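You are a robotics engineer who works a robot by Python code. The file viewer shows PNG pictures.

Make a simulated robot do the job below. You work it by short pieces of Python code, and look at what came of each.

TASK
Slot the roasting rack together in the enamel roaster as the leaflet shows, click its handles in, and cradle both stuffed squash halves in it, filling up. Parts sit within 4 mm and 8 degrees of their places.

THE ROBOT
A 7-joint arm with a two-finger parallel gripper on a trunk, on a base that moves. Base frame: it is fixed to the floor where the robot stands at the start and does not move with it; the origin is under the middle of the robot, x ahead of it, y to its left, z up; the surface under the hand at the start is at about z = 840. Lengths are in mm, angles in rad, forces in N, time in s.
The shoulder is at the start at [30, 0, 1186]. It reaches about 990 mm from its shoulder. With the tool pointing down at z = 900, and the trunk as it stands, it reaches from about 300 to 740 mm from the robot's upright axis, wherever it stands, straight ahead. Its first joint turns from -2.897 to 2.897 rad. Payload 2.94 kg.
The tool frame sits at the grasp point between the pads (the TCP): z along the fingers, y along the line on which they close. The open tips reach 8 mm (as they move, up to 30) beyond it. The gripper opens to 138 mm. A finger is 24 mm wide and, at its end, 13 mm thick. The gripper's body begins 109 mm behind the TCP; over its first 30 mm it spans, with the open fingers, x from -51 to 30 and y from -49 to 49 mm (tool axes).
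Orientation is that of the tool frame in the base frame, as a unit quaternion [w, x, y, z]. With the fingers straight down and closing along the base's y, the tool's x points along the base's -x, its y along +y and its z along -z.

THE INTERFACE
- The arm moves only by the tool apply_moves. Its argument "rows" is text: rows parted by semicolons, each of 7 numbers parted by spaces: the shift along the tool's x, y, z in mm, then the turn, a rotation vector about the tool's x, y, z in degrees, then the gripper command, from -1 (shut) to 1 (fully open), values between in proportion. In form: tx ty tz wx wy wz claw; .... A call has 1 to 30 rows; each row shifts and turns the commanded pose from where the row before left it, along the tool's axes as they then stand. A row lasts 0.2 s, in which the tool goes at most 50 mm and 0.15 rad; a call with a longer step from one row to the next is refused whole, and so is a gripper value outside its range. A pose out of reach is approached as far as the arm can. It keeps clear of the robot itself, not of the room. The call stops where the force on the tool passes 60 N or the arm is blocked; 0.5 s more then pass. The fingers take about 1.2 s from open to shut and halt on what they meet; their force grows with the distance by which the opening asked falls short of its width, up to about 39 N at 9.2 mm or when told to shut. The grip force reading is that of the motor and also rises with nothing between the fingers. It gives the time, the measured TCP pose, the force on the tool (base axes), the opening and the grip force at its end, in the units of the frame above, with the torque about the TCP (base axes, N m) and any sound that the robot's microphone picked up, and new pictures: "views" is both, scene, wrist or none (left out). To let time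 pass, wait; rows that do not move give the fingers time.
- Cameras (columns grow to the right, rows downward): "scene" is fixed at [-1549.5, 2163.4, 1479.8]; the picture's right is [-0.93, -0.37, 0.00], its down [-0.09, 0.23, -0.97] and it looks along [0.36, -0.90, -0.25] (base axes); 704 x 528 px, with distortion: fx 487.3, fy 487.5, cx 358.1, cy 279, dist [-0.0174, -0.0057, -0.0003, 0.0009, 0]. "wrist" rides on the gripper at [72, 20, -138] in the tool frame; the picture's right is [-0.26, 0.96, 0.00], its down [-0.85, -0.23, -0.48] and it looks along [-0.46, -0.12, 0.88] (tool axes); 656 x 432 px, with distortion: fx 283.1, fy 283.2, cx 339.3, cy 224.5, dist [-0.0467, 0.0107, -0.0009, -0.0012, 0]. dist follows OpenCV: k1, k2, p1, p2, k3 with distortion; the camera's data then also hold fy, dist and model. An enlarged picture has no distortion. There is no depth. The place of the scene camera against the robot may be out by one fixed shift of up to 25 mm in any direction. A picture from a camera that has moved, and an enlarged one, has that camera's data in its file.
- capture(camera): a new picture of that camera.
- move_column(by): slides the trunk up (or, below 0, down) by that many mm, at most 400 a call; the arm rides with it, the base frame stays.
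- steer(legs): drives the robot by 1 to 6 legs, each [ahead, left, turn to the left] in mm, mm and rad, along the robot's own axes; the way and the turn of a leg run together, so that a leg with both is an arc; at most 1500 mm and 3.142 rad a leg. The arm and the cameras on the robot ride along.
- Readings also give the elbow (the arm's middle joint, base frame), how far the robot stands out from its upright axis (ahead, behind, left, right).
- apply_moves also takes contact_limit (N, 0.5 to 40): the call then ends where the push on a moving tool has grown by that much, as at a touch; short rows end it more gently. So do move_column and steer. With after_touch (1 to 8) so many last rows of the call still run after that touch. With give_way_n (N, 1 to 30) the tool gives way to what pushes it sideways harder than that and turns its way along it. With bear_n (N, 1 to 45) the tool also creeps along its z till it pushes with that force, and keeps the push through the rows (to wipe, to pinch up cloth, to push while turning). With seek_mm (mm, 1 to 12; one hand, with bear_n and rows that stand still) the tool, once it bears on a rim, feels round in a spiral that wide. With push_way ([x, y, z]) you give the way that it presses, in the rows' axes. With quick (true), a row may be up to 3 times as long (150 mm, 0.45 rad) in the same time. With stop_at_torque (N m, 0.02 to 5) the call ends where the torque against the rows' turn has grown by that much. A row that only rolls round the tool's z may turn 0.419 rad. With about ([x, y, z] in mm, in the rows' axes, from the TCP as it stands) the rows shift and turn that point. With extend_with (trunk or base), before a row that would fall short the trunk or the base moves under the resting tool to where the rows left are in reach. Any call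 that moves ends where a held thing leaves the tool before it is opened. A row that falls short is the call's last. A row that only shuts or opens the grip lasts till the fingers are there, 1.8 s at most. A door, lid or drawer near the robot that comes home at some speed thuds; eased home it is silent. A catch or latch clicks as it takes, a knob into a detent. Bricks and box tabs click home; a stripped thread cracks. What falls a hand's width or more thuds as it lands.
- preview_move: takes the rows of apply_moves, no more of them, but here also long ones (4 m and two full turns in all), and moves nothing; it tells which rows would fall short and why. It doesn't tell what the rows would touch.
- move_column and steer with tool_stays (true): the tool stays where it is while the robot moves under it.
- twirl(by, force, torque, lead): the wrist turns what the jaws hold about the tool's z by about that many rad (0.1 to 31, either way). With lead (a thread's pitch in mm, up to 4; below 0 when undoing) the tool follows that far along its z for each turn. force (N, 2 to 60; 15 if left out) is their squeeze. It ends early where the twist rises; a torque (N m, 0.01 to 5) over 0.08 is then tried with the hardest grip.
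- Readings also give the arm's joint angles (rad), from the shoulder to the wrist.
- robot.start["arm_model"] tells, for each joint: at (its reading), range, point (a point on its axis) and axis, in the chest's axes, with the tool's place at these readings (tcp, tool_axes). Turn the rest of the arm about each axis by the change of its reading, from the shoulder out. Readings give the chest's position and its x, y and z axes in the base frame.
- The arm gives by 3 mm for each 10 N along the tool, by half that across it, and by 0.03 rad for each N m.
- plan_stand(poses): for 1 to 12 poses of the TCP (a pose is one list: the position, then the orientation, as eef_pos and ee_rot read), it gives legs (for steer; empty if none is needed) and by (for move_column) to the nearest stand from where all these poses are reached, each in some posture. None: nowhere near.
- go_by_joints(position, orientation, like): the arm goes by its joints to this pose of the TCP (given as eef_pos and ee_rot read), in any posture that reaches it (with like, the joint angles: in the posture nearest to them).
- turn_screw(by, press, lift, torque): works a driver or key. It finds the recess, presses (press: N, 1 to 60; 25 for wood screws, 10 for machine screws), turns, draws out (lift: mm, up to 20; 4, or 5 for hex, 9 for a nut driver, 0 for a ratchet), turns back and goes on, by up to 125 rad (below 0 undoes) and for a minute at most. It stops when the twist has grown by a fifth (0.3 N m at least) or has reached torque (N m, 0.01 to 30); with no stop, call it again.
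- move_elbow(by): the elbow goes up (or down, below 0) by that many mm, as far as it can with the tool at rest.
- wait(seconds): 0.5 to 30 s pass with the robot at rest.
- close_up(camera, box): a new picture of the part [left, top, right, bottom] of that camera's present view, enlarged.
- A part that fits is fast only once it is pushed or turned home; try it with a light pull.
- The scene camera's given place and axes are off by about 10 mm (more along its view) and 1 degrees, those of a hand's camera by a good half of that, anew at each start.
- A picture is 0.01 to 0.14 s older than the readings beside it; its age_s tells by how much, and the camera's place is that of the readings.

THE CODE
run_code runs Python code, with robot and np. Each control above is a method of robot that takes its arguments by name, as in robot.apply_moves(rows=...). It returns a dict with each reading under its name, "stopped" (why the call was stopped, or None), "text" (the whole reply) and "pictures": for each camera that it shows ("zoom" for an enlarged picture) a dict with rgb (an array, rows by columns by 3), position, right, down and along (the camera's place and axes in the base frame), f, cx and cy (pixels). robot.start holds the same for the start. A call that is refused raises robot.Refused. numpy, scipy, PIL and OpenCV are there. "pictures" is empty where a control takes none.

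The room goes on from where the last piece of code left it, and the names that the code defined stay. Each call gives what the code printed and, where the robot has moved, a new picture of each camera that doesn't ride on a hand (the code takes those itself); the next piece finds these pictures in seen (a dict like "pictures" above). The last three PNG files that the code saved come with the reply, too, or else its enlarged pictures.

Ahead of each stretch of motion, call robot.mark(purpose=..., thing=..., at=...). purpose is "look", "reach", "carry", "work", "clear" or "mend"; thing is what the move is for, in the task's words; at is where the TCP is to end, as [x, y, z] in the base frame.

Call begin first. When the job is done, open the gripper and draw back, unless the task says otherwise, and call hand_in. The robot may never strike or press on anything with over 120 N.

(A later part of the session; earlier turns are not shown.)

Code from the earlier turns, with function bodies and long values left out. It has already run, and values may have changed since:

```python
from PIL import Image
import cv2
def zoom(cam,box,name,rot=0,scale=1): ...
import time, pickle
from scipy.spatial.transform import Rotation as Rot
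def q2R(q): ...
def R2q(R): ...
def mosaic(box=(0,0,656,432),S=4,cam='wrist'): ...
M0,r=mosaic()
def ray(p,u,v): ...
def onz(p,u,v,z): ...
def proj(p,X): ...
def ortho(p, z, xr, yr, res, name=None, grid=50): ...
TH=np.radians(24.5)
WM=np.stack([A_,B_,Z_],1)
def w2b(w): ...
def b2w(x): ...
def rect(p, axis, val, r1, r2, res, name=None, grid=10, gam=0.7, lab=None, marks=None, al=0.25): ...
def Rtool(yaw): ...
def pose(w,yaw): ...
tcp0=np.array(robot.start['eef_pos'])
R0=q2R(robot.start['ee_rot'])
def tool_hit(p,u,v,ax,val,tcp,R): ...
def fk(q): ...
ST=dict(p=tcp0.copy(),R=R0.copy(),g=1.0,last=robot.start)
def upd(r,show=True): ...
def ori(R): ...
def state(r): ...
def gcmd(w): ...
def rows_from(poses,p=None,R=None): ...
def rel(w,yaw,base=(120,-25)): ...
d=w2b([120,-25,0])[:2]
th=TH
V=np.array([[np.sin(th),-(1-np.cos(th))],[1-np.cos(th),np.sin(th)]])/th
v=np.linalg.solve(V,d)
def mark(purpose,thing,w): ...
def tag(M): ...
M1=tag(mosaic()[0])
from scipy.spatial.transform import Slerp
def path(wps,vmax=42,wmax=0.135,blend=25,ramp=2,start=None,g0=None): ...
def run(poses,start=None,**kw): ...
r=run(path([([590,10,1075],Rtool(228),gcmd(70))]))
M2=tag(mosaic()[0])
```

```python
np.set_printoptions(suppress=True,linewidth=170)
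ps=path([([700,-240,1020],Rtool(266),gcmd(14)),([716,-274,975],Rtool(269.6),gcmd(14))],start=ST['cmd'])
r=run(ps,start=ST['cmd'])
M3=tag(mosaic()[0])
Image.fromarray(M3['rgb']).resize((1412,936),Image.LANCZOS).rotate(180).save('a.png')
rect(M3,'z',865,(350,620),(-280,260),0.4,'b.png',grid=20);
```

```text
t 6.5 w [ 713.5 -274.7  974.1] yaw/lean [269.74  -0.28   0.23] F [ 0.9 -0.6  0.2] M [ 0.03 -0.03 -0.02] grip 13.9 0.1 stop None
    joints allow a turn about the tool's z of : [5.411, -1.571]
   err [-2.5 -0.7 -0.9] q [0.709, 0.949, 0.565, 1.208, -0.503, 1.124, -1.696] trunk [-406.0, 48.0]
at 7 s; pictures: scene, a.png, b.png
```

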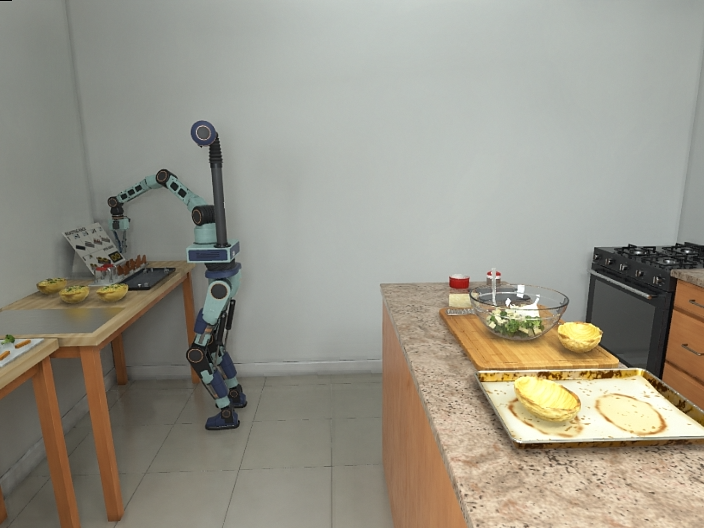

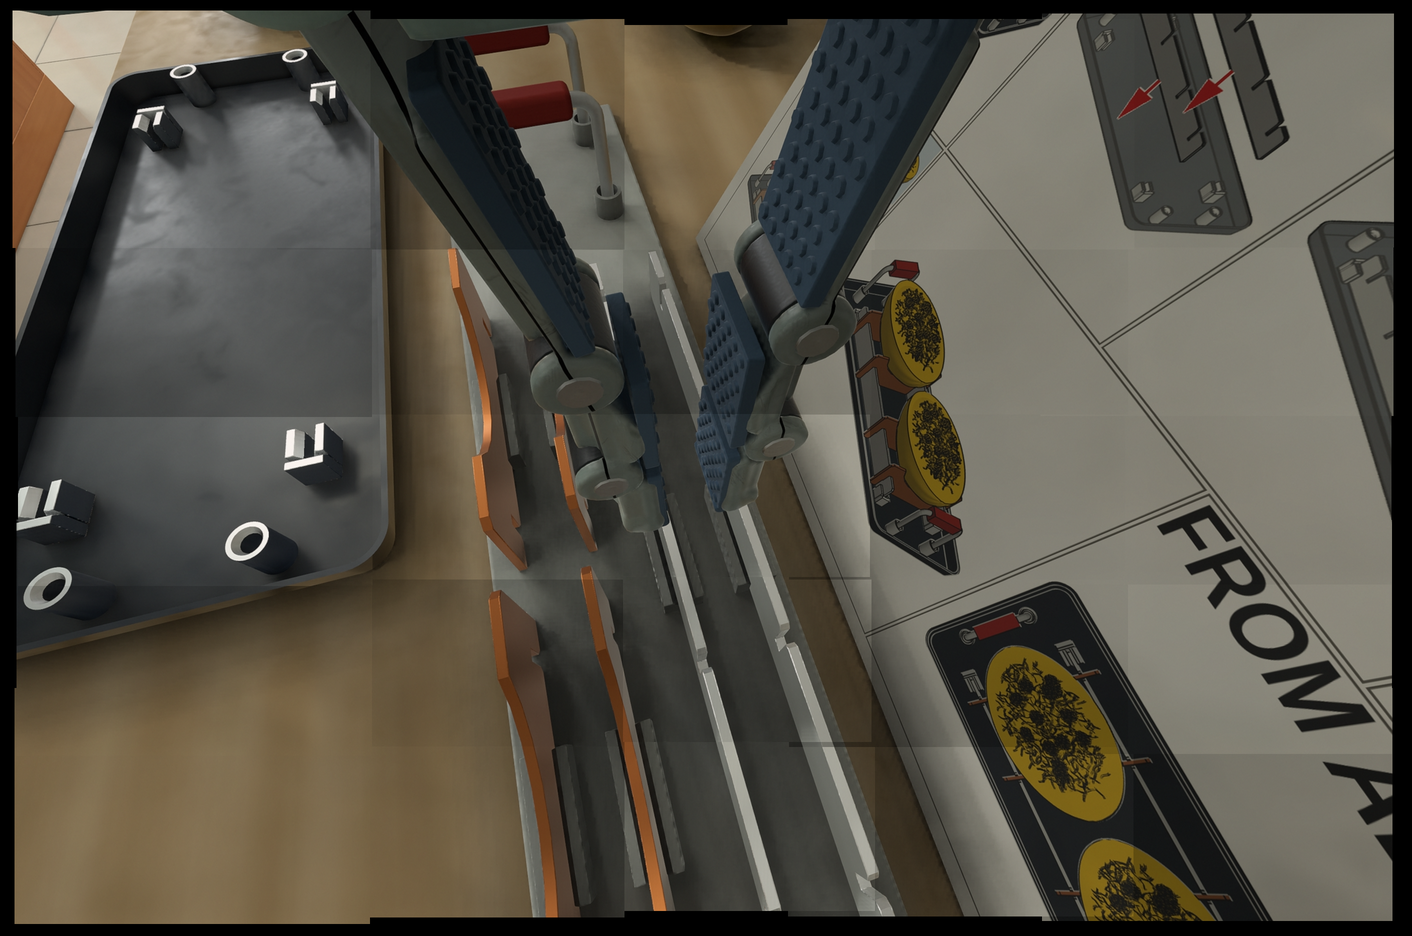

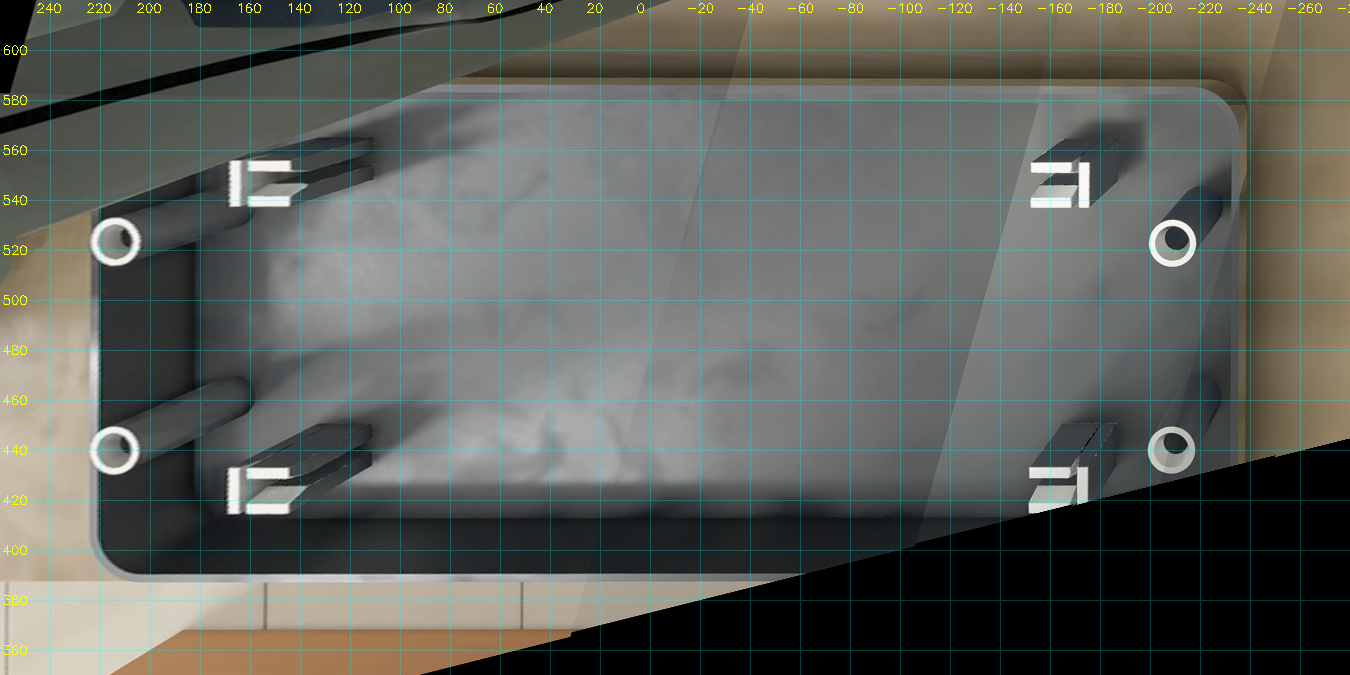

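```python
from scipy.optimize import least_squares, minimize
from scipy.ndimage import map_coordinates, gaussian_filter1d
def gray(p):
    if 'g' not in p: p['g']=p['rgb'].astype(np.float32).mean(2)
    return p['g']
def samp(p,Wp):
    uv=proj(p,w2b(Wp)); return map_coordinates(gray(p),[uv[...,1],uv[...,0]],order=1)
def fit_ring(p,c,z,r0=9.3,w=1.6):
    c=np.array(c,float)
    for it in range(3):
        th=np.linspace(0,2*np.pi,72,endpoint=False); rr=np.arange(r0-w,r0+w,0.05)
        P=np.stack([c[0]+np.cos(th)[:,None]*rr,c[1]+np.sin(th)[:,None]*rr,np.full((72,len(rr)),z)],-1)
        g=gaussian_filter1d(samp(p,P),3,axis=1,order=1); k=g.argmin(1)
        E=P[np.arange(72),k,:2]
        s=least_squares(lambda x:np.hypot(*(E-x[:2]).T)-x[2],[*c,r0],loss='cauchy',f_scale=0.1); c=s.x[:2]; r0=s.x[2]; w=1.0
    return c,r0,np.median(np.abs(s.fun))
def edge(p,P0,P1,n,w=1.5,sign=-1):
    # offset along n (work frame) of strongest edge
    t=np.arange(-w,w,0.04); L=np.linspace(np.array(P0,float),np.array(P1,float),25)
    v=samp(p,L[:,None,:]+t[None,:,None]*np.array(n,float)).mean(0)
    g=gaussian_filter1d(v,3,order=1); g=np.abs(g) if sign==0 else g*sign
    return t[g.argmax()]
def fit_holder(p,c,z,s):
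    a,b=c
    for it in range(2):
        b+=s*edge(p,[a-7,b,z],[a+7,b,z],[0,s,0])
        e1=9.1+edge(p,[a+9.1,b-s*0.8,z],[a+9.1,b-s*3.2,z],[1,0,0]); e2=9.1+edge(p,[a-9.1,b-s*0.8,z],[a-9.1,b-s*3.2,z],[-1,0,0])
        a+=(e1-e2)/2
    return np.array([a,b]),e1+e2
VIEWS={'M0':M0,'M1':M1,'M2':M2,'M3':M3}
init={'M0':dict(S1=(171,211),S2=(170,415),S3=(1206,215),H1=(262,165),H2=(261,468),H3=(1108,168),H4=(1105,472)),
'M1':dict(S1=(173,217),S2=(171,421),S3=(1202,225),S4=(1199,429),H1=(260,170),H2=(258,473),H3=(1103,177),H4=(1098,480)),
'M2':dict(S1=(160,220),S2=(159,425),H1=(257,171),H2=(254,475),H3=(1101,178)),
'M3':dict(S1=(115,242),S2=(114,450),S3=(1172,243),S4=(1171,450),H1=(229,183),H2=(227,490),H3=(1089,185))}
OBS=[]
for vn,dd in init.items():
    p=VIEWS[vn]
    for k,(c,r_) in dd.items():
        c0=(620-0.4*r_,260-0.4*c)
        res=fit_ring(p,c0,865) if k[0]=='S' else fit_holder(p,c0,865,1 if k in('H1','H2') else -1)
        print(vn,k,np.round(c0,1),res[0].round(2),np.round(res[1:],2))
        OBS.append((vn,k,proj(p,w2b([*res[0],865]))))
def camR(p): return np.stack([p['right'],p['down'],p['along']],1)
for vn,p in VIEWS.items():
    print(vn,(p['R'].T@(p['position']-p['tcp'])).round(1),(p['R'].T@camR(p)).round(4).tolist())
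```

```text
M0 S1 [535.6 191.6] [535.83 191.76] [9.31 0.01]
M0 S2 [454. 192.] [454.05 192.06] [9.32 0.  ]
M0 S3 [ 534.  -222.4] [ 534.07 -222.05] [9.42 0.05]
M0 H1 [554.  155.2] [554.28 155.52] [18.4]
M0 H2 [432.8 155.6] [433.   156.12] [18.16]
M0 H3 [ 552.8 -183.2] [ 552.96 -183.24] [18.4]
M0 H4 [ 431.2 -182. ] [ 431.26 -181.8 ] [18.32]
M1 S1 [533.2 190.8] [533.48 191.  ] [9.33 0.04]
M1 S2 [451.6 191.6] [451.78 191.73] [9.29 0.  ]
M1 S3 [ 530.  -220.8] [ 529.93 -220.77] [9.32 0.05]
M1 S4 [ 448.4 -219.6] [ 448.43 -219.51] [9.29 0.05]
M1 H1 [552. 156.] [552.26 156.  ] [18.24]
M1 H2 [430.8 156.8] [431.02 157.2 ] [18.08]
M1 H3 [ 549.2 -181.2] [ 549.28 -181.08] [18.2]
M1 H4 [ 428.  -179.2] [ 428.28 -179.36] [18.16]
M2 S1 [532. 196.] [532.01 196.19] [9.4  0.01]
M2 S2 [450.  196.4] [449.87 196.62] [9.39 0.05]
M2 H1 [551.6 157.2] [551.84 157.76] [18.08]
M2 H2 [430.  158.4] [430.28 158.44] [18.08]
M2 H3 [ 548.8 -180.4] [ 549.16 -180.4 ] [18.16]
M3 S1 [523.2 214. ] [523.46 214.07] [9.7  0.08]
M3 S2 [440.  214.4] [439.99 214.44] [9.64 0.05]
M3 S3 [ 522.8 -208.8] [ 522.88 -208.82] [9.41 0.05]
M3 S4 [ 440.  -208.4] [ 440.17 -208.4 ] [9.43 0.05]
M3 H1 [546.8 168.4] [546.8  168.24] [18.4]
M3 H2 [424.  169.2] [423.84 168.88] [18.48]
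M3 H3 [ 546.  -175.6] [ 546.16 -175.56] [18.16]
M0 [  72.1   19.8 -138.4] [[-0.2614, -0.8478, -0.4613], [0.9652, -0.2297, -0.1245], [-0.0004, -0.4778, 0.8784]]
M1 [  74.5   19.8 -137.9] [[-0.2659, -0.8474, -0.4594], [0.9639, -0.2344, -0.1255], [-0.0014, -0.4763, 0.8792]]
M2 [  75.1   19.9 -137.9] [[-0.2639, -0.8483, -0.459], [0.9645, -0.2316, -0.1264], [0.0009, -0.4761, 0.8793]]
M3 [  71.2   21.  -137.3] [[-0.262, -0.8493, -0.4583], [0.9652, -0.23, -0.1255], [0.0013, -0.4751, 0.8799]]
at 7 s; pictures: none, as the robot has not moved
```

```python
r=robot.wait(seconds=0.5); print(r['text']); upd(r)
c=robot.capture(camera='wrist')['pictures']['wrist']
print(c['position'],M3['position'],camR(c)-camR(M3))
print((ST['R'].T@(c['position']-ST['p'])).round(1),(ST['R'].T@camR(c)).round(4).tolist())
```

```text
time: 7.0
eef_pos: [762.9, 46.1, 974.1]
ee_rot: [0.001, 0.839, -0.544, -0.001]
contact_force: [0.1, 0.1, 0.4]
mean force: [0.32, -0.21, -0.11]
moment: [0.01, 0.01, 0.01]
grip_width: 13.9
gripper_force: 0.0
joint angles: [0.709, 0.948, 0.565, 1.211, -0.503, 1.121, -1.695]
elbow: [447.2, -32.4, 1370.0]
trunk travel left (down, up): [-406.0, 48.0]
robot x, y, heading: [116.4, 26.4, 0.414]
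stands out: [648.0, 283.0, 283.0, 339.0]
chest position: [115.8, 25.5, 1186.6]
chest axes: [[0.9151, 0.4033, 0.0], [-0.4033, 0.9151, 0.0], [0.0, 0.0, 1.0]]
t 7.0 w [ 713.3 -274.4  974.1] yaw/lean [269.58  -0.16   0.03] F [0.1 0.  0.4] M [0.01 0.   0.01] grip 13.9 0.0 stop None
    mean force : [0.32, -0.21, -0.11]
[ 773.9  -27.8 1111.8] [ 774.1  -27.9 1111.2] [[-0.0003  0.0015  0.0024]
 [ 0.0026  0.001  -0.0012]
 [-0.0011 -0.0015 -0.0008]]
[  71.9   20.5 -137.7] [[-0.2618, -0.8487, -0.4595], [0.9651, -0.2304, -0.124], [-0.0006, -0.4759, 0.8794]]
at 7 s; pictures: scene
```

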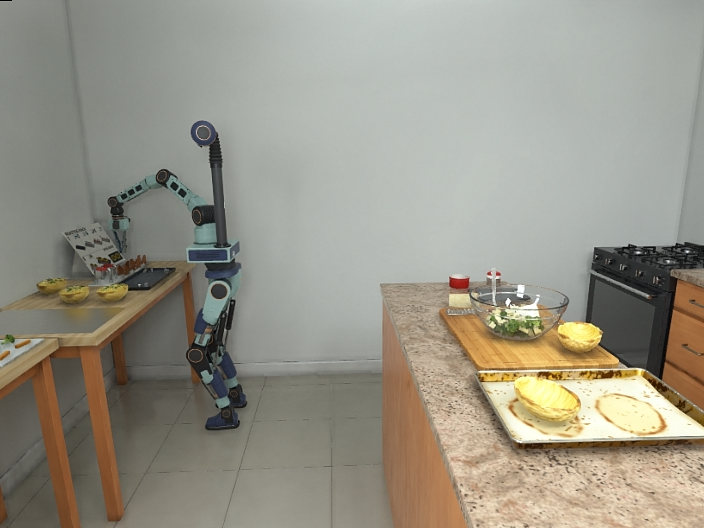

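```python
zz=zoom('wrist',[470,130,634,238],'a.png',rot=180,scale=1)
q=dict(zz); 
for k in('position','right','down','along'): q[k]=M3[k]
print(fit_ring(q,(522.9,-208.8),865),fit_holder(q,(546.2,-175.6),865,-1), zz['position'])
Rn=Rot.from_matrix(np.array([[-0.2618,-0.8487,-0.4595],[0.9651,-0.2304,-0.1245],[0,-0.476,0.8794]])).as_matrix()
tn=np.array([72.,20,-138])
def roaster_pts(x):
    a0,b0,yw,zs,zh,sa,sb,ha,hb=x
    Rz=Rot.from_rotvec([0,0,yw]).as_matrix()
    L=dict(S1=(sa,sb,zs),S2=(-sa,sb,zs),S3=(sa,-sb,zs),S4=(-sa,-sb,zs),H1=(ha,hb,zh),H2=(-ha,hb,zh),H3=(ha,-hb,zh),H4=(-ha,-hb,zh))
    return {k:w2b(Rz@np.array(v)+[a0,b0,0]) for k,v in L.items()}
def rawpose(p):
    if 'raw' not in p: p['raw']=(np.array(p['position']),Rot.from_matrix(camR(p)).as_matrix())
    return p['raw']
def corrected(p,m,e=np.zeros(6)):
    pos,Rc=rawpose(p); Rt=Rc@Rn.T
    tcp=pos-Rt@tn+e[:3]; Rt=Rot.from_rotvec(e[3:]).as_matrix()@Rt
    Rc2=Rt@Rot.from_rotvec(m[3:]).as_matrix()@Rn
    d=dict(p); d.update(position=tcp+Rt@(tn+m[:3]),right=Rc2[:,0],down=Rc2[:,1],along=Rc2[:,2],tcp=tcp,R=Rt)
    return d
def BA(names,sig={}):
    def f(x):
        m=x[:6]; P=roaster_pts(x[6:15]); res=[m[:3]/4,m[3:]/0.01]
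        for i,vn in enumerate(names):
            e=x[15+6*i:21+6*i]; c=corrected(VIEWS[vn],m,e)
            res+= [e[:3]/sig.get(vn,0.5),e[3:]/0.0015]
            res+= [(proj(c,P[k])-uv)/0.5 for v,k,uv in OBS if v==vn]
        return np.concatenate(res)
    x0=np.r_[np.zeros(6),[490,-11,0,870,866,41,204,60.5,168.5],np.zeros(6*len(names))]
    s=least_squares(f,x0,x_scale='jac'); cov=np.linalg.inv(s.jac.T@s.jac); sd=np.sqrt(np.diag(cov))
    print('cost',2*s.cost,len(s.fun)-len(x0)); print('mount',s.x[:6].round(4),'+-',sd[:6].round(4)); print('roaster',s.x[6:15].round(4),'+-',sd[6:15].round(3))
    C={}
    for i,vn in enumerate(names):
        e=s.x[15+6*i:21+6*i]; print(vn,b2w(e[:3]).round(2),b2w(e[3:]).round(4)); C[vn]=corrected(VIEWS[vn],s.x[:6],e)
    return s.x[:6],s.x[6:15],C
MOUNT,RO,C=BA(['M0','M1','M2','M3'])
MOUNT2,RO2,C2=BA(['M1','M2','M3'])
```

```text
(array([ 522.53944887, -208.84931115]), np.float64(9.4305271592027), np.float64(0.046979441461649785)) (array([ 545.76, -175.52]), np.float64(18.080000000000002)) [ 773.9  -27.8 1111.8]
cost 15.967999798298179 45
mount [-1.5375 -1.036  -0.0474 -0.0002  0.0055 -0.0027] +- [0.9354 0.9571 3.9995 0.0012 0.0011 0.0024]
roaster [490.2987 -11.4993  -0.004  872.8398 868.7166  40.0025 201.985   59.9792 167.0329] +- [0.741 0.724 0.002 4.065 4.066 0.097 0.448 0.136 0.373]
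M0 [-0.26  0.2  -0.02] [ 0.0011  0.001  -0.001 ]
M1 [ 0.37 -0.58  0.17] [-0.0015 -0.0003  0.0015]
M2 [-0.34  0.7  -0.37] [0.0011 0.0001 0.001 ]
M3 [ 0.24 -0.32  0.22] [ 0.0002  0.0002 -0.0015]
cost 8.350265314504782 31
mount [-3.391   2.4873 -0.07    0.0003  0.0052  0.0054] +- [1.8326 2.0059 3.9996 0.0013 0.0012 0.0044]
roaster [489.6518  -7.9831  -0.0124 873.0805 868.9762  39.9657 201.8245  59.9351 166.904 ] +- [1.638 1.73  0.004 4.182 4.187 0.163 0.786 0.233 0.645]
M1 [-0.01 -0.2   0.1 ] [-0.0008  0.0005  0.0011]
M2 [-0.07  0.39 -0.36] [ 0.0005 -0.0001  0.0006]
M3 [ 0.07 -0.19  0.26] [-0.0001  0.0005 -0.0019]
at 7 s; pictures: a.png
```

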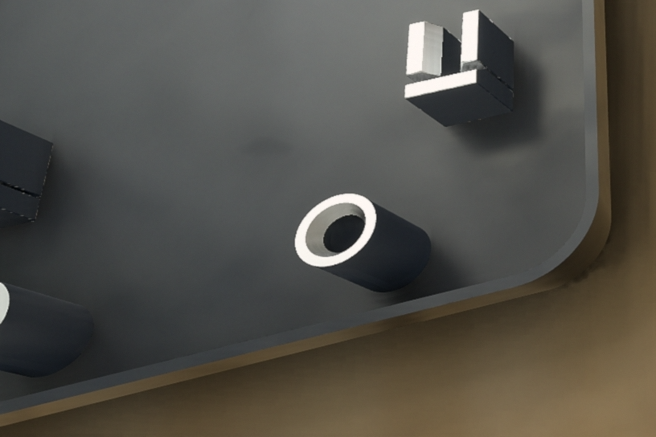

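```python
def trect(c,ax,val,r1,r2,res,grid=10,gam=0.6,al=0.25,lab=None):
    # tool-frame plane; vertical = z (down +) ; horizontal = the other axis (increasing right). ax=2: vertical = y, horizontal = x
    vs=np.arange(r1[0],r1[1],res); hs=np.arange(r2[0],r2[1],res); V,Hh=np.meshgrid(vs,hs,indexing='ij'); Cc=np.full(V.shape,float(val))
    T=np.stack({0:(Cc,Hh,V),1:(Hh,Cc,V),2:(Hh,V,Cc)}[ax],-1)
    uv=proj(c,c['tcp']+T@c['R'].T).astype(np.float32)
    im=cv2.remap(c['rgb'],uv[...,0],uv[...,1],cv2.INTER_CUBIC); im=(255*(im/255.)**gam).astype(np.uint8)
    if grid:
        ov=im.copy(); lab=lab or grid
        for x in np.arange(np.ceil(r1[0]/grid)*grid,r1[1],grid):
            r_=int(round((x-r1[0])/res)); cv2.line(ov,(0,r_),(im.shape[1],r_),(0,255,255),1)
        for y in np.arange(np.ceil(r2[0]/grid)*grid,r2[1],grid):
            k=int(round((y-r2[0])/res)); cv2.line(ov,(k,0),(k,im.shape[0]),(0,255,255),1)
        im=cv2.addWeighted(im,1-al,ov,al,0)
        for x in np.arange(np.ceil(r1[0]/lab)*lab,r1[1],lab): cv2.putText(im,str(int(x)),(2,int(round((x-r1[0])/res))+4),0,0.42,(255,255,0),1)
        for y in np.arange(np.ceil(r2[0]/lab)*lab,r2[1],lab): cv2.putText(im,str(int(y)),(int(round((y-r2[0])/res))-10,12),0,0.42,(255,255,0),1)
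    return im
Image.fromarray(np.vstack([trect(C['M1'],0,14,(-95,-20),(-100,100),0.15),trect(C['M2'],0,14,(-70,5),(-100,100),0.15)])).save('a.png')
Image.fromarray(trect(C['M3'],0,14,(-75,35),(-60,60),0.12)).save('b.png')
Image.fromarray(np.hstack([trect(C['M1'],1,-69,(-85,35),(-20,20),0.15),trect(C['M1'],1,69,(-85,35),(-20,20),0.15),trect(C['M2'],1,-34.85,(-85,35),(-20,20),0.15),trect(C['M3'],1,-6.95,(-85,35),(-20,20),0.15)])).save('c.png')
```

```text
at 7 s; pictures: a.png, b.png, c.png
```

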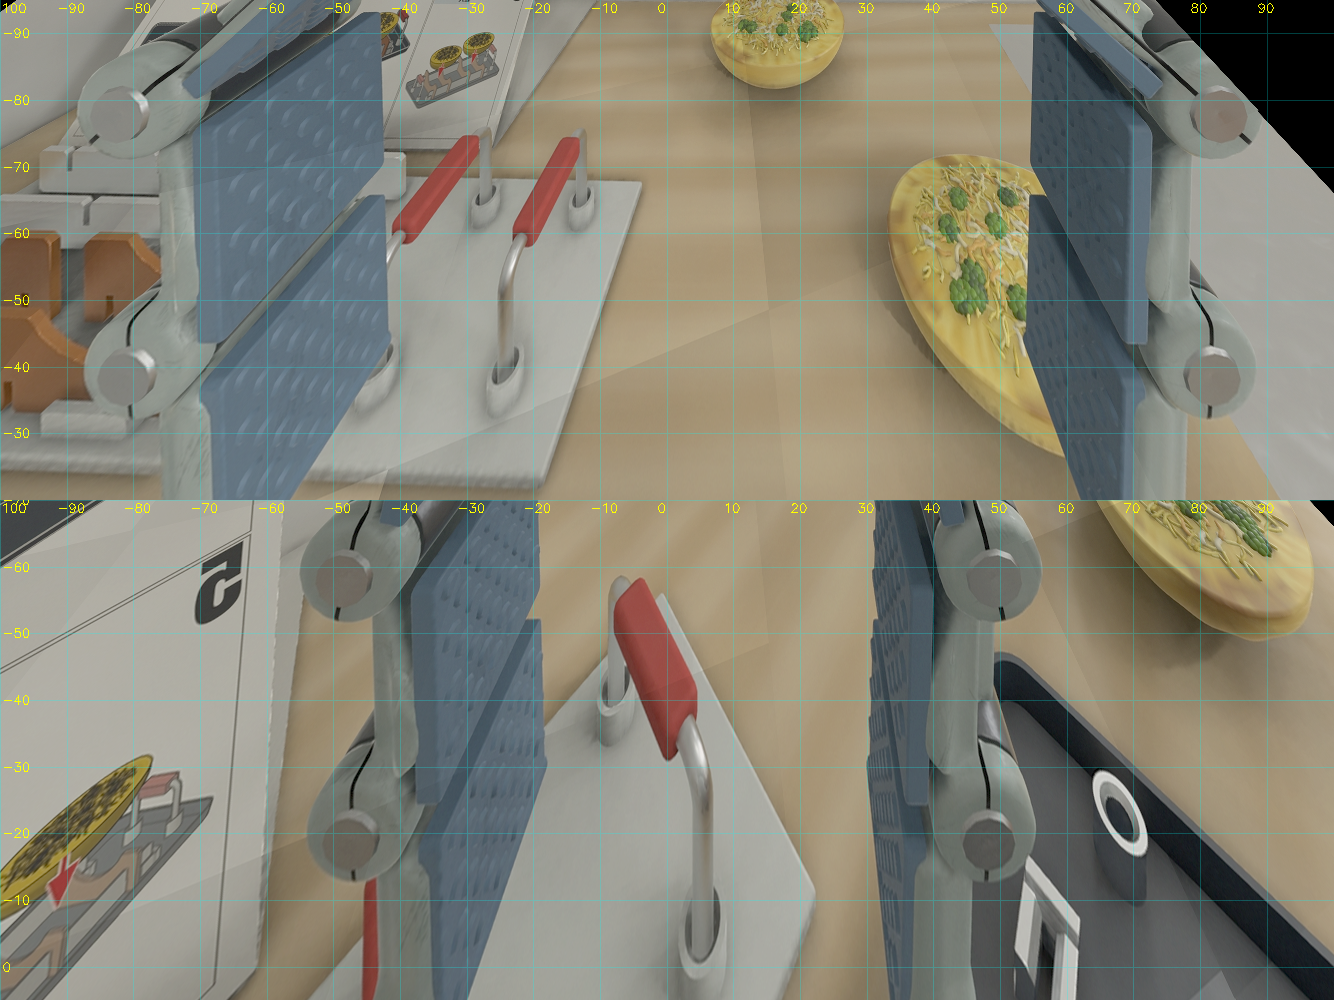

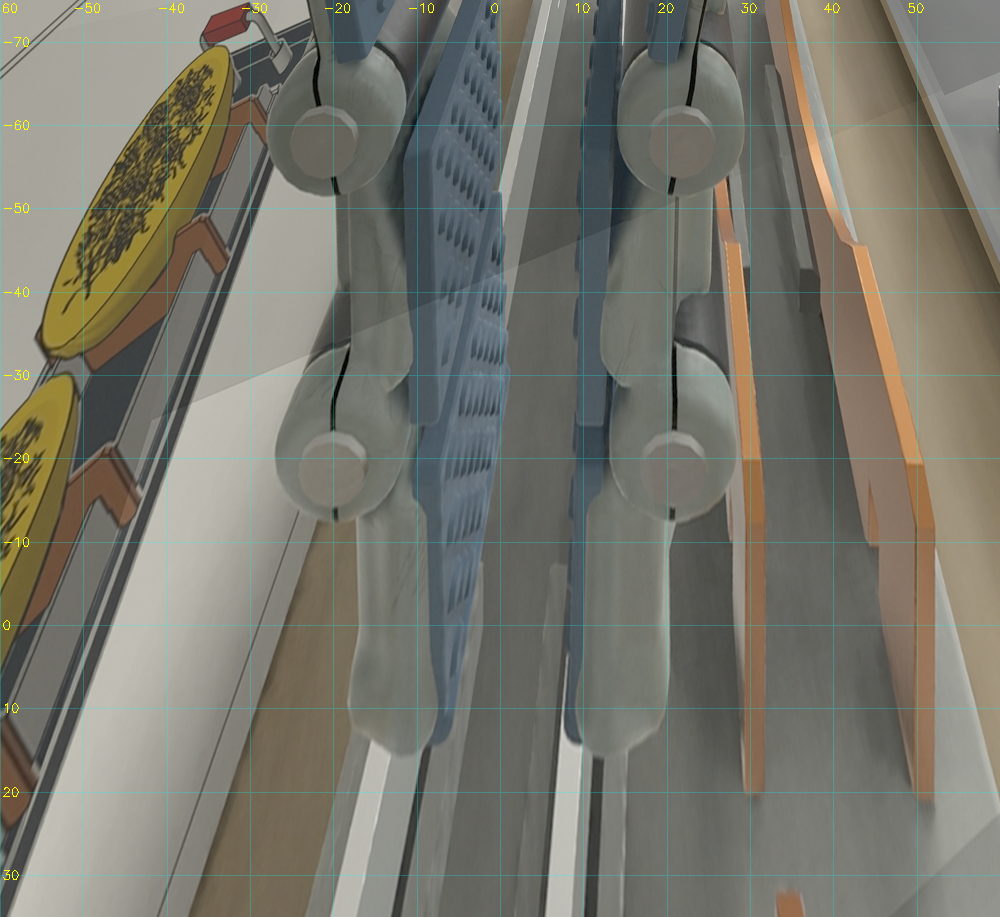

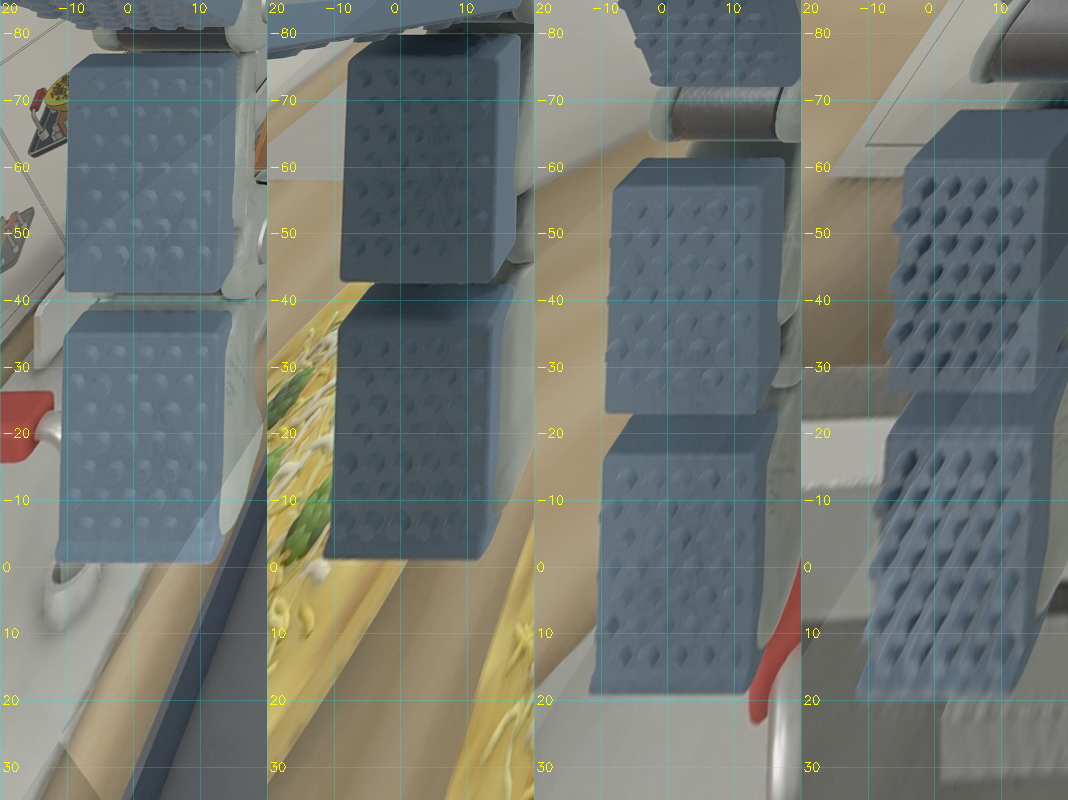

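```python
def tpx(c,T): return proj(c,c['tcp']+c['R']@np.array(T,float))
CAPS=[(tpx(C['M1'],(14,-82.1,-77.5)),tpx(C['M1'],(14,83,-77.4))),(tpx(C['M1'],(14,-81.3,-38.5)),tpx(C['M1'],(14,82,-38.5))),
      (tpx(C['M3'],(14,-21,-57.3)),tpx(C['M3'],(14,21.8,-57.3))),(tpx(C['M3'],(14,-20.1,-18.3)),tpx(C['M3'],(14,20.9,-18.3)))]
PADS=[(-69,tpx(C['M1'],(-11.7,-69,-1)),tpx(C['M1'],(12.2,-69,-1))),(69,tpx(C['M1'],(-11.7,69,-1.3)),tpx(C['M1'],(12,69,-1.3)))]
def finger_res(m):
    c=corrected(M1,m); o=[]
    for a,b in CAPS:
        A=tool_hit(c,*a,0,14,c['tcp'],c['R']);B=tool_hit(c,*b,0,14,c['tcp'],c['R']); o+=[(A[1]+B[1])/0.3,(A[2]-B[2])/0.25]
    for y,a,b in PADS:
        A=tool_hit(c,*a,1,y,c['tcp'],c['R']);B=tool_hit(c,*b,1,y,c['tcp'],c['R']); o+=[(A[0]+B[0])/1.2]
    return np.array(o)
def BA(names,sig={},verbose=True):
    def f(x):
        m=x[:6]; P=roaster_pts(x[6:15]); res=[m[:3]/[4,4,0.1],m[3:]/0.01,finger_res(m),(x[11:15]-[40,202,60,167])/[0.02,0.1,0.02,0.3]]
        for i,vn in enumerate(names):
            e=x[15+6*i:21+6*i]; c=corrected(VIEWS[vn],m,e)
            res+= [e[:3]/sig.get(vn,0.5),e[3:]/0.0015]
            res+= [(proj(c,P[k])-uv)/0.5 for v,k,uv in OBS if v==vn]
        return np.concatenate(res)
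    x0=np.r_[np.zeros(6),[490,-11,0,870,866,41,204,60.5,168.5],np.zeros(6*len(names))]
    s=least_squares(f,x0,x_scale='jac'); cov=np.linalg.inv(s.jac.T@s.jac); sd=np.sqrt(np.diag(cov))
    print('cost',2*s.cost,len(s.fun)-len(x0)); print('mount',s.x[:6].round(4),'+-',sd[:6].round(4)); print('roaster',s.x[6:15].round(4),'+-',sd[6:15].round(4))
    C={}
    for i,vn in enumerate(names):
        e=s.x[15+6*i:21+6*i]; print(vn,b2w(e[:3]).round(2),b2w(e[3:]).round(4)); C[vn]=corrected(VIEWS[vn],s.x[:6],e)
    return s.x[:6],s.x[6:15],C
MOUNT,RO,C=BA(['M0','M1','M2','M3'])
print(b2w(C['M3']['tcp']),ori(C['M3']['R']))
Image.fromarray(np.vstack([rect(C[v],'z',888,(690,765),(-450,-100),0.25,grid=10,lab=20,al=0.15) for v in('M0','M2','M3')])).save('a.png')
Image.fromarray(np.vstack([rect(C[v],'z',908,(625,700),(-450,-90),0.25,grid=10,lab=20,al=0.15) for v in('M0','M2','M3')])).save('b.png')
Image.fromarray(np.hstack([rect(C[v],'z',845,(600,790),(20,110),0.2,grid=10,lab=20,al=0.15) for v in('M0','M1','M2')])).save('c.png')
```

```text
cost 17.915745575856832 59
mount [-1.4381 -1.476  -0.     -0.0007  0.0053 -0.0029] +- [0.3327 0.1978 0.1    0.0008 0.0011 0.0007]
roaster [490.4008 -11.6991  -0.0036 872.7666 868.6417  40.0025 201.9916  59.9987 167.0321] +- [0.3678 0.3188 0.0009 0.3527 0.3519 0.0185 0.0821 0.0188 0.0895]
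M0 [-0.15  0.19 -0.02] [ 0.001   0.0008 -0.0008]
M1 [ 0.39 -0.49  0.26] [-0.0018 -0.0002  0.0016]
M2 [-0.39  0.68 -0.42] [0.001  0.0001 0.0011]
M3 [ 0.14 -0.38  0.18] [-0.     -0.0001 -0.0014]
[ 712.77337961 -274.51276106  973.49108169] [269.65179623  -0.21425723   0.14779472]
at 7 s; pictures: a.png, b.png, c.png
```

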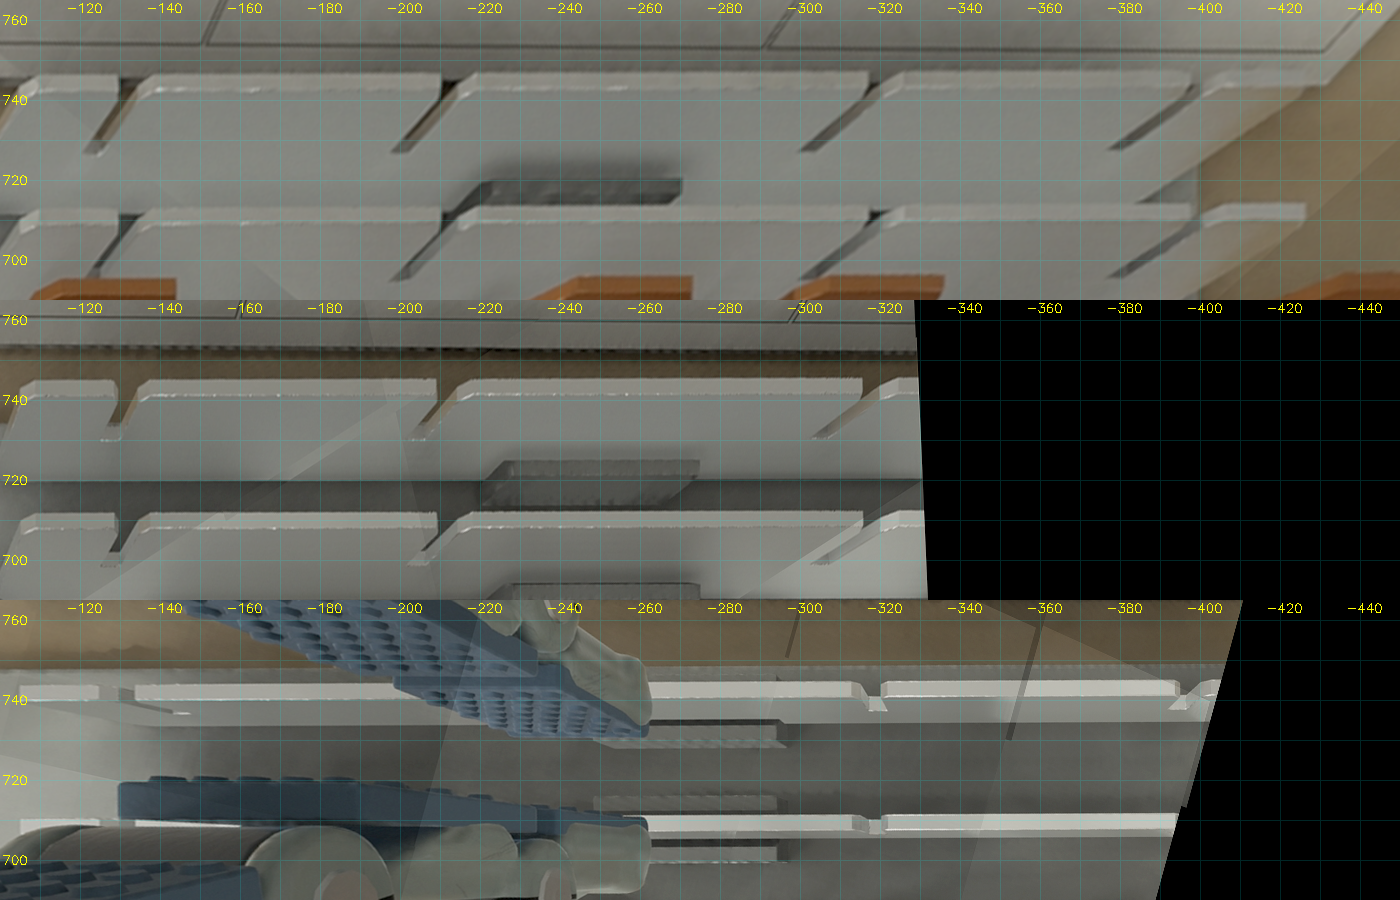

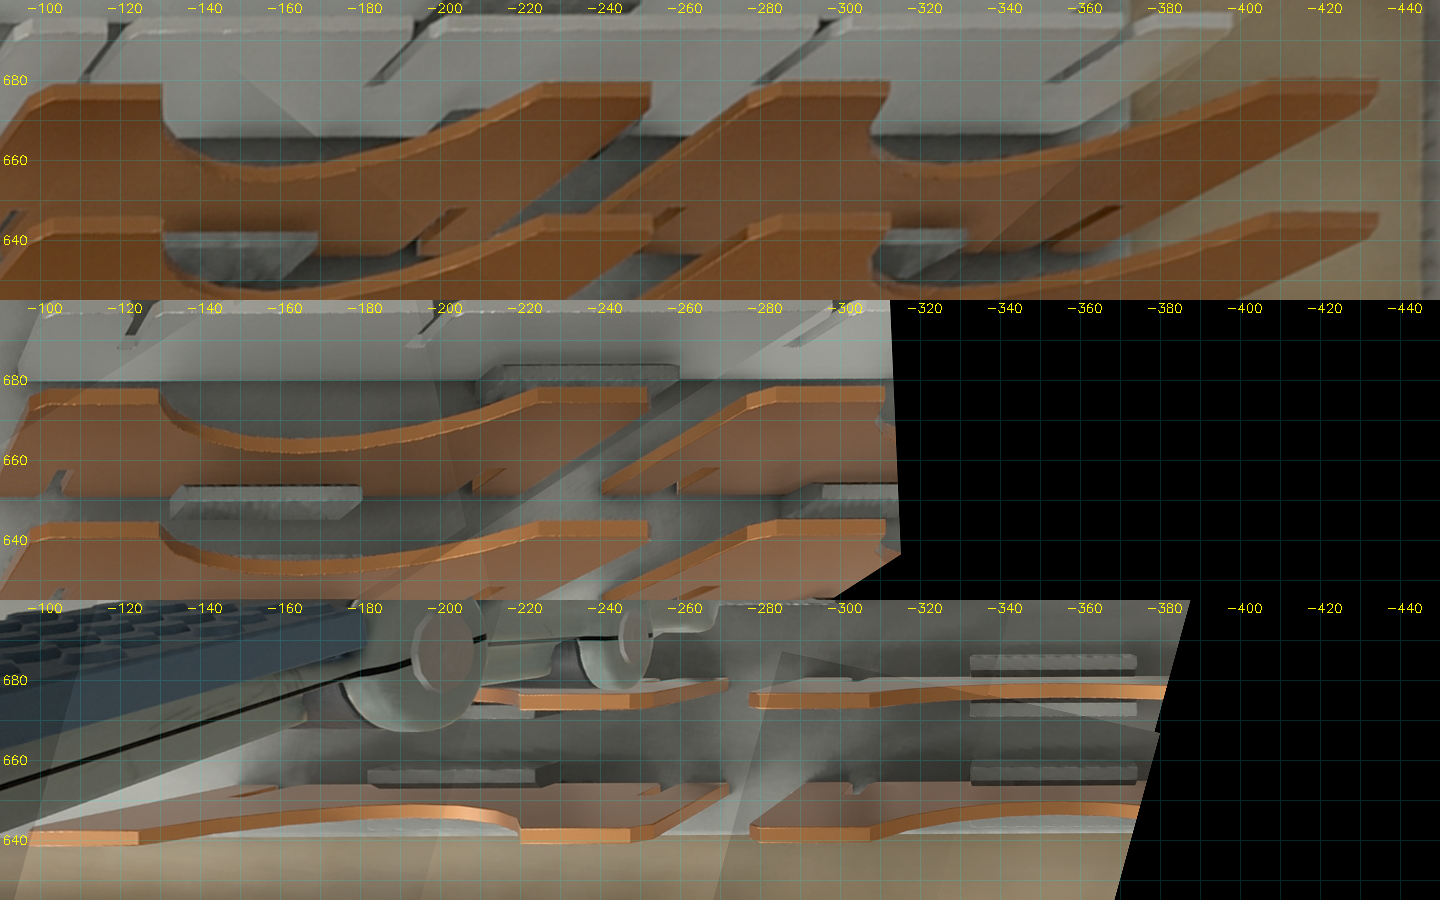

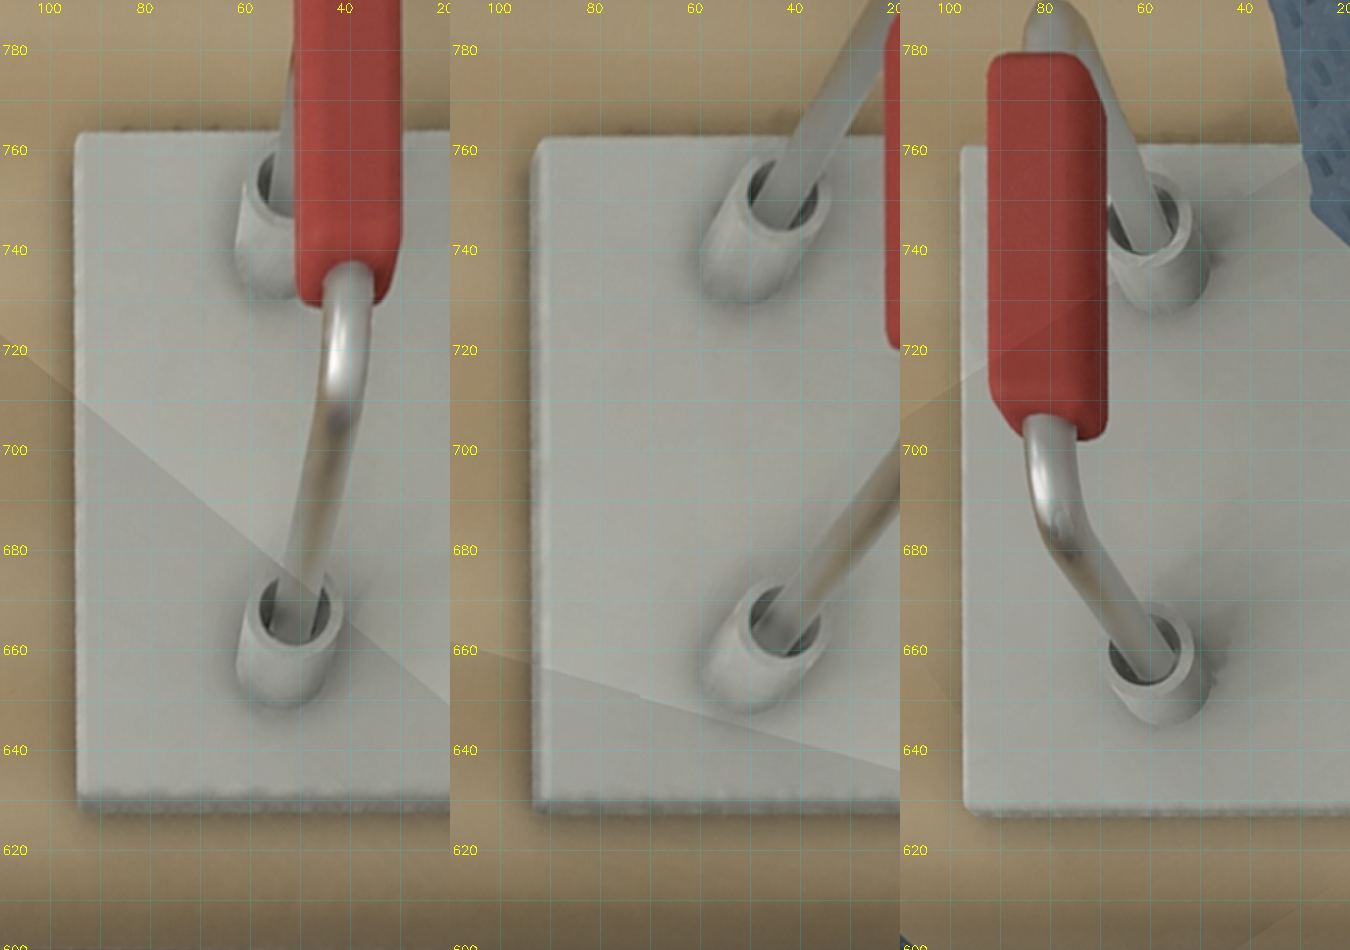

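```python
def tri(obs):
    Am=np.zeros((3,3));bm=np.zeros(3);L=[]
    for c,w in obs:
        o=b2w(c['position']);d=np.array(w,float)-o;d/=np.linalg.norm(d);Mx=np.eye(3)-np.outer(d,d);Am+=Mx;bm+=Mx@o;L.append((Mx,o))
    x=np.linalg.solve(Am,bm);return x.round(2),np.round([np.linalg.norm(Mx@(x-o)) for Mx,o in L],2)
print('rail2 slot3 corner',tri([(C['M0'],(747.3,-317.2,888)),(C['M2'],(745.6,-315.6,888)),(C['M3'],(744.7,-312.8,888))]))
print('cradle horn',tri([(C['M0'],(680,-312.5,908)),(C['M2'],(678.6,-311.2,908)),(C['M3'],(677,-307.5,908))]))
print('stand corner',tri([(C['M0'],(763.5,94,845)),(C['M1'],(762.5,91,845)),(C['M2'],(760.8,97.5,845))]))
Image.fromarray(np.vstack([rect(C[v],'z',890.7,(695,755),(-435,-95),0.25,grid=10,lab=20,al=0.15) for v in('M0','M2','M3')])).save('a.png')
Image.fromarray(np.vstack([rect(C['M0'],'a',707.6,(840,900),(-435,-95),0.25,grid=10,lab=20,al=0.15),rect(C['M0'],'a',740.6,(840,900),(-435,-95),0.25,grid=10,lab=20,al=0.15),rect(C['M0'],'a',640.3,(840,920),(-435,-95),0.25,grid=10,lab=20,al=0.15),rect(C['M2'],'a',640.1,(840,920),(-425,-85),0.25,grid=10,lab=20,al=0.15)])).save('b.png')
```

```text
rail2 slot3 corner (array([ 743.9 , -313.23,  891.14]), array([0.33, 0.39, 0.09]))
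cradle horn (array([ 677.12, -308.2 ,  911.42]), array([0.18, 0.21, 0.19]))
stand corner (array([754.83,  94.28, 854.56]), array([0.17, 0.06, 0.13]))
at 7 s; pictures: a.png, b.png
```

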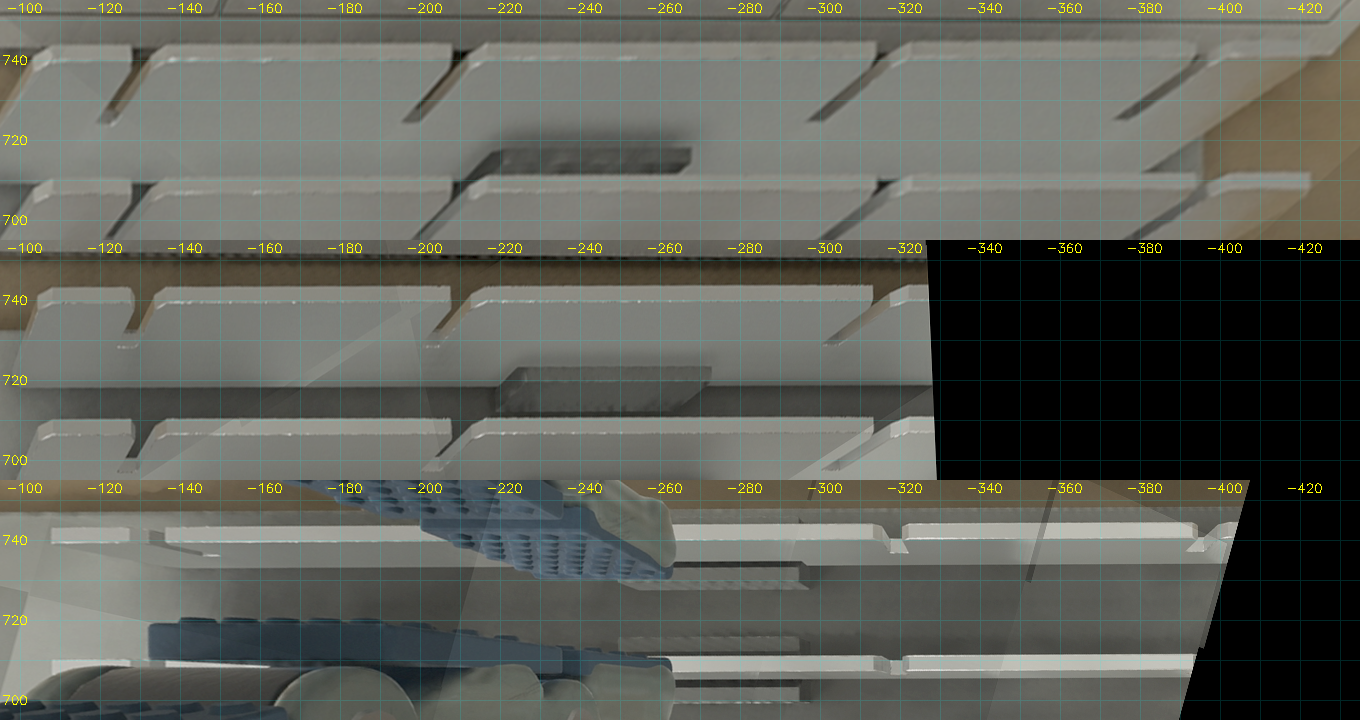

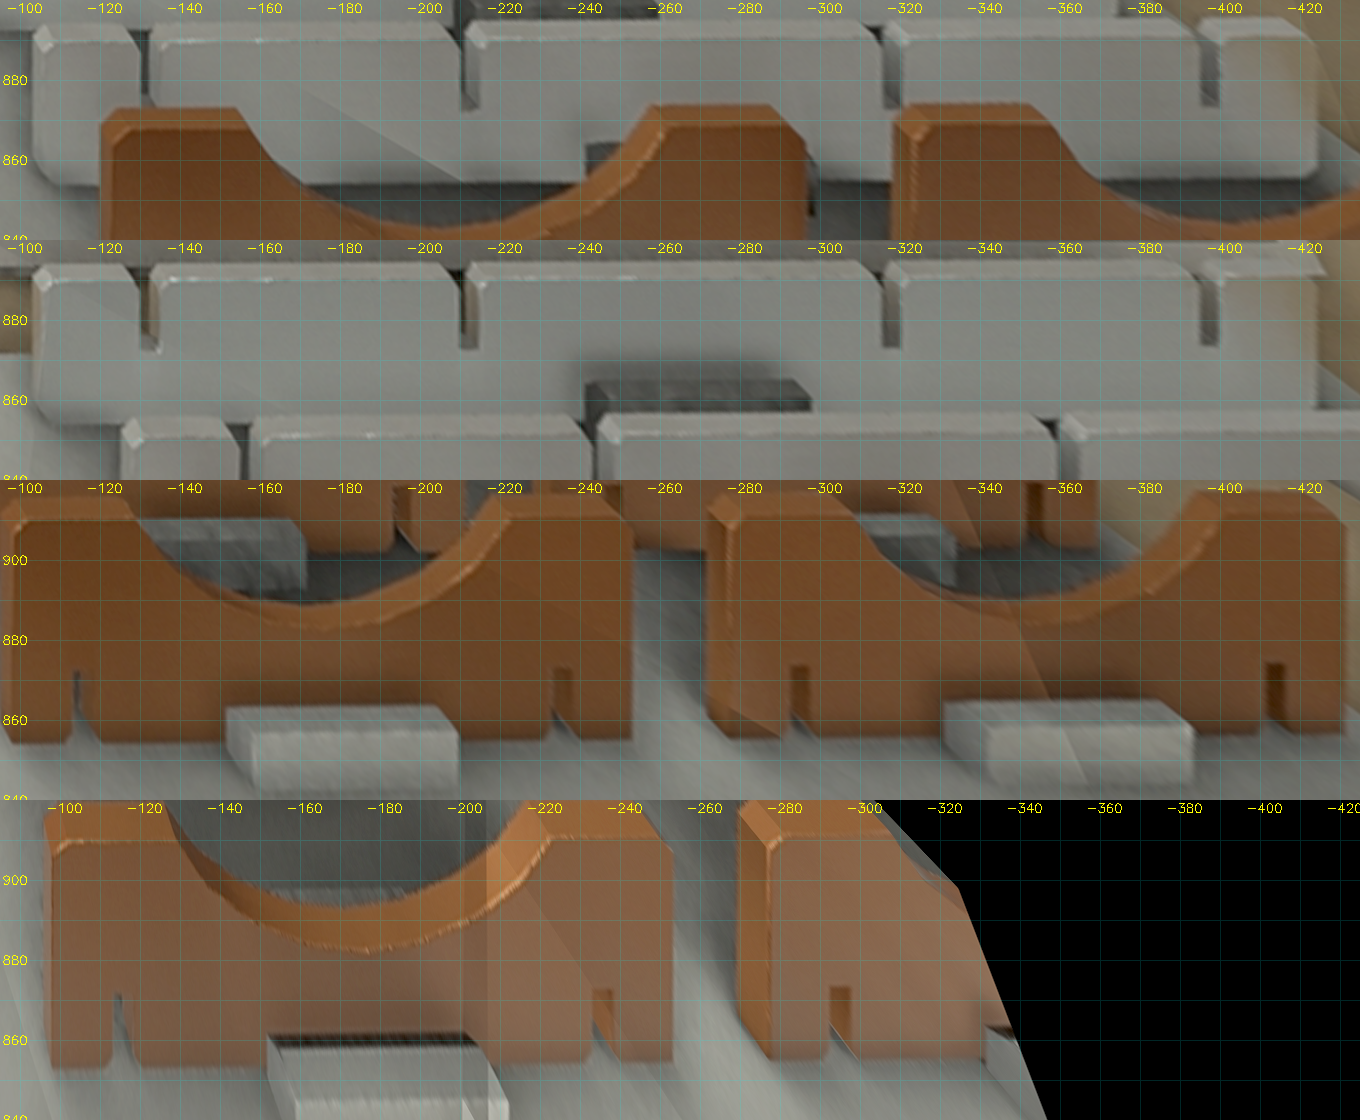

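```python
def rest(show=True,sl=1.0):
    time.sleep(sl)
    c=robot.capture(camera='wrist')['pictures']['wrist']; c=corrected(c,MOUNT)
    ST['p']=c['tcp']; ST['R']=c['R']; ST['pic']=c
    if show: print('   rest',b2w(c['tcp']).round(1),ori(c['R']).round(2))
    return c
def snap(name,c=None):
    c=c or ST['pic']; im=(255*(c['rgb']/255.)**0.75).astype(np.uint8)
    Image.fromarray(im).resize((1312,864),Image.LANCZOS).rotate(180).save(name)
def line(w,R,g,n,p0=None,R0=None):
    p0=ST['p'] if p0 is None else p0; R0=ST['R'] if R0 is None else R0
    sl=Slerp([0,1],Rot.from_matrix([R0,R])); p1=w2b(w)
    return [(p0+(p1-p0)*s,sl(s).as_matrix(),g) for s in np.linspace(0,1,n+1)[1:]]
ST['p']=C['M3']['tcp']; ST['R']=C['M3']['R']
r=run(path([([709,-264.6,920],Rtool(270.25),gcmd(14))],vmax=25)); rest(); snap('a.png')
```

```text
t 8.5 w [ 710.8 -264.4  919.9] yaw/lean [270.     0.19   0.12] F [-0.5  0.   0.1] M [-0.02  0.03  0.01] grip 13.9 0.0 stop None
    joints allow a turn about the tool's z of : [5.411, -1.571]
   err [ 1.8  0.2 -0.1] q [0.695, 1.002, 0.536, 1.274, -0.531, 1.002, -1.665] trunk [-406.0, 48.0]
   rest [ 710.7 -265.3  920.7] [270.06   0.34   0.04]
at 8 s; pictures: scene, a.png
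```

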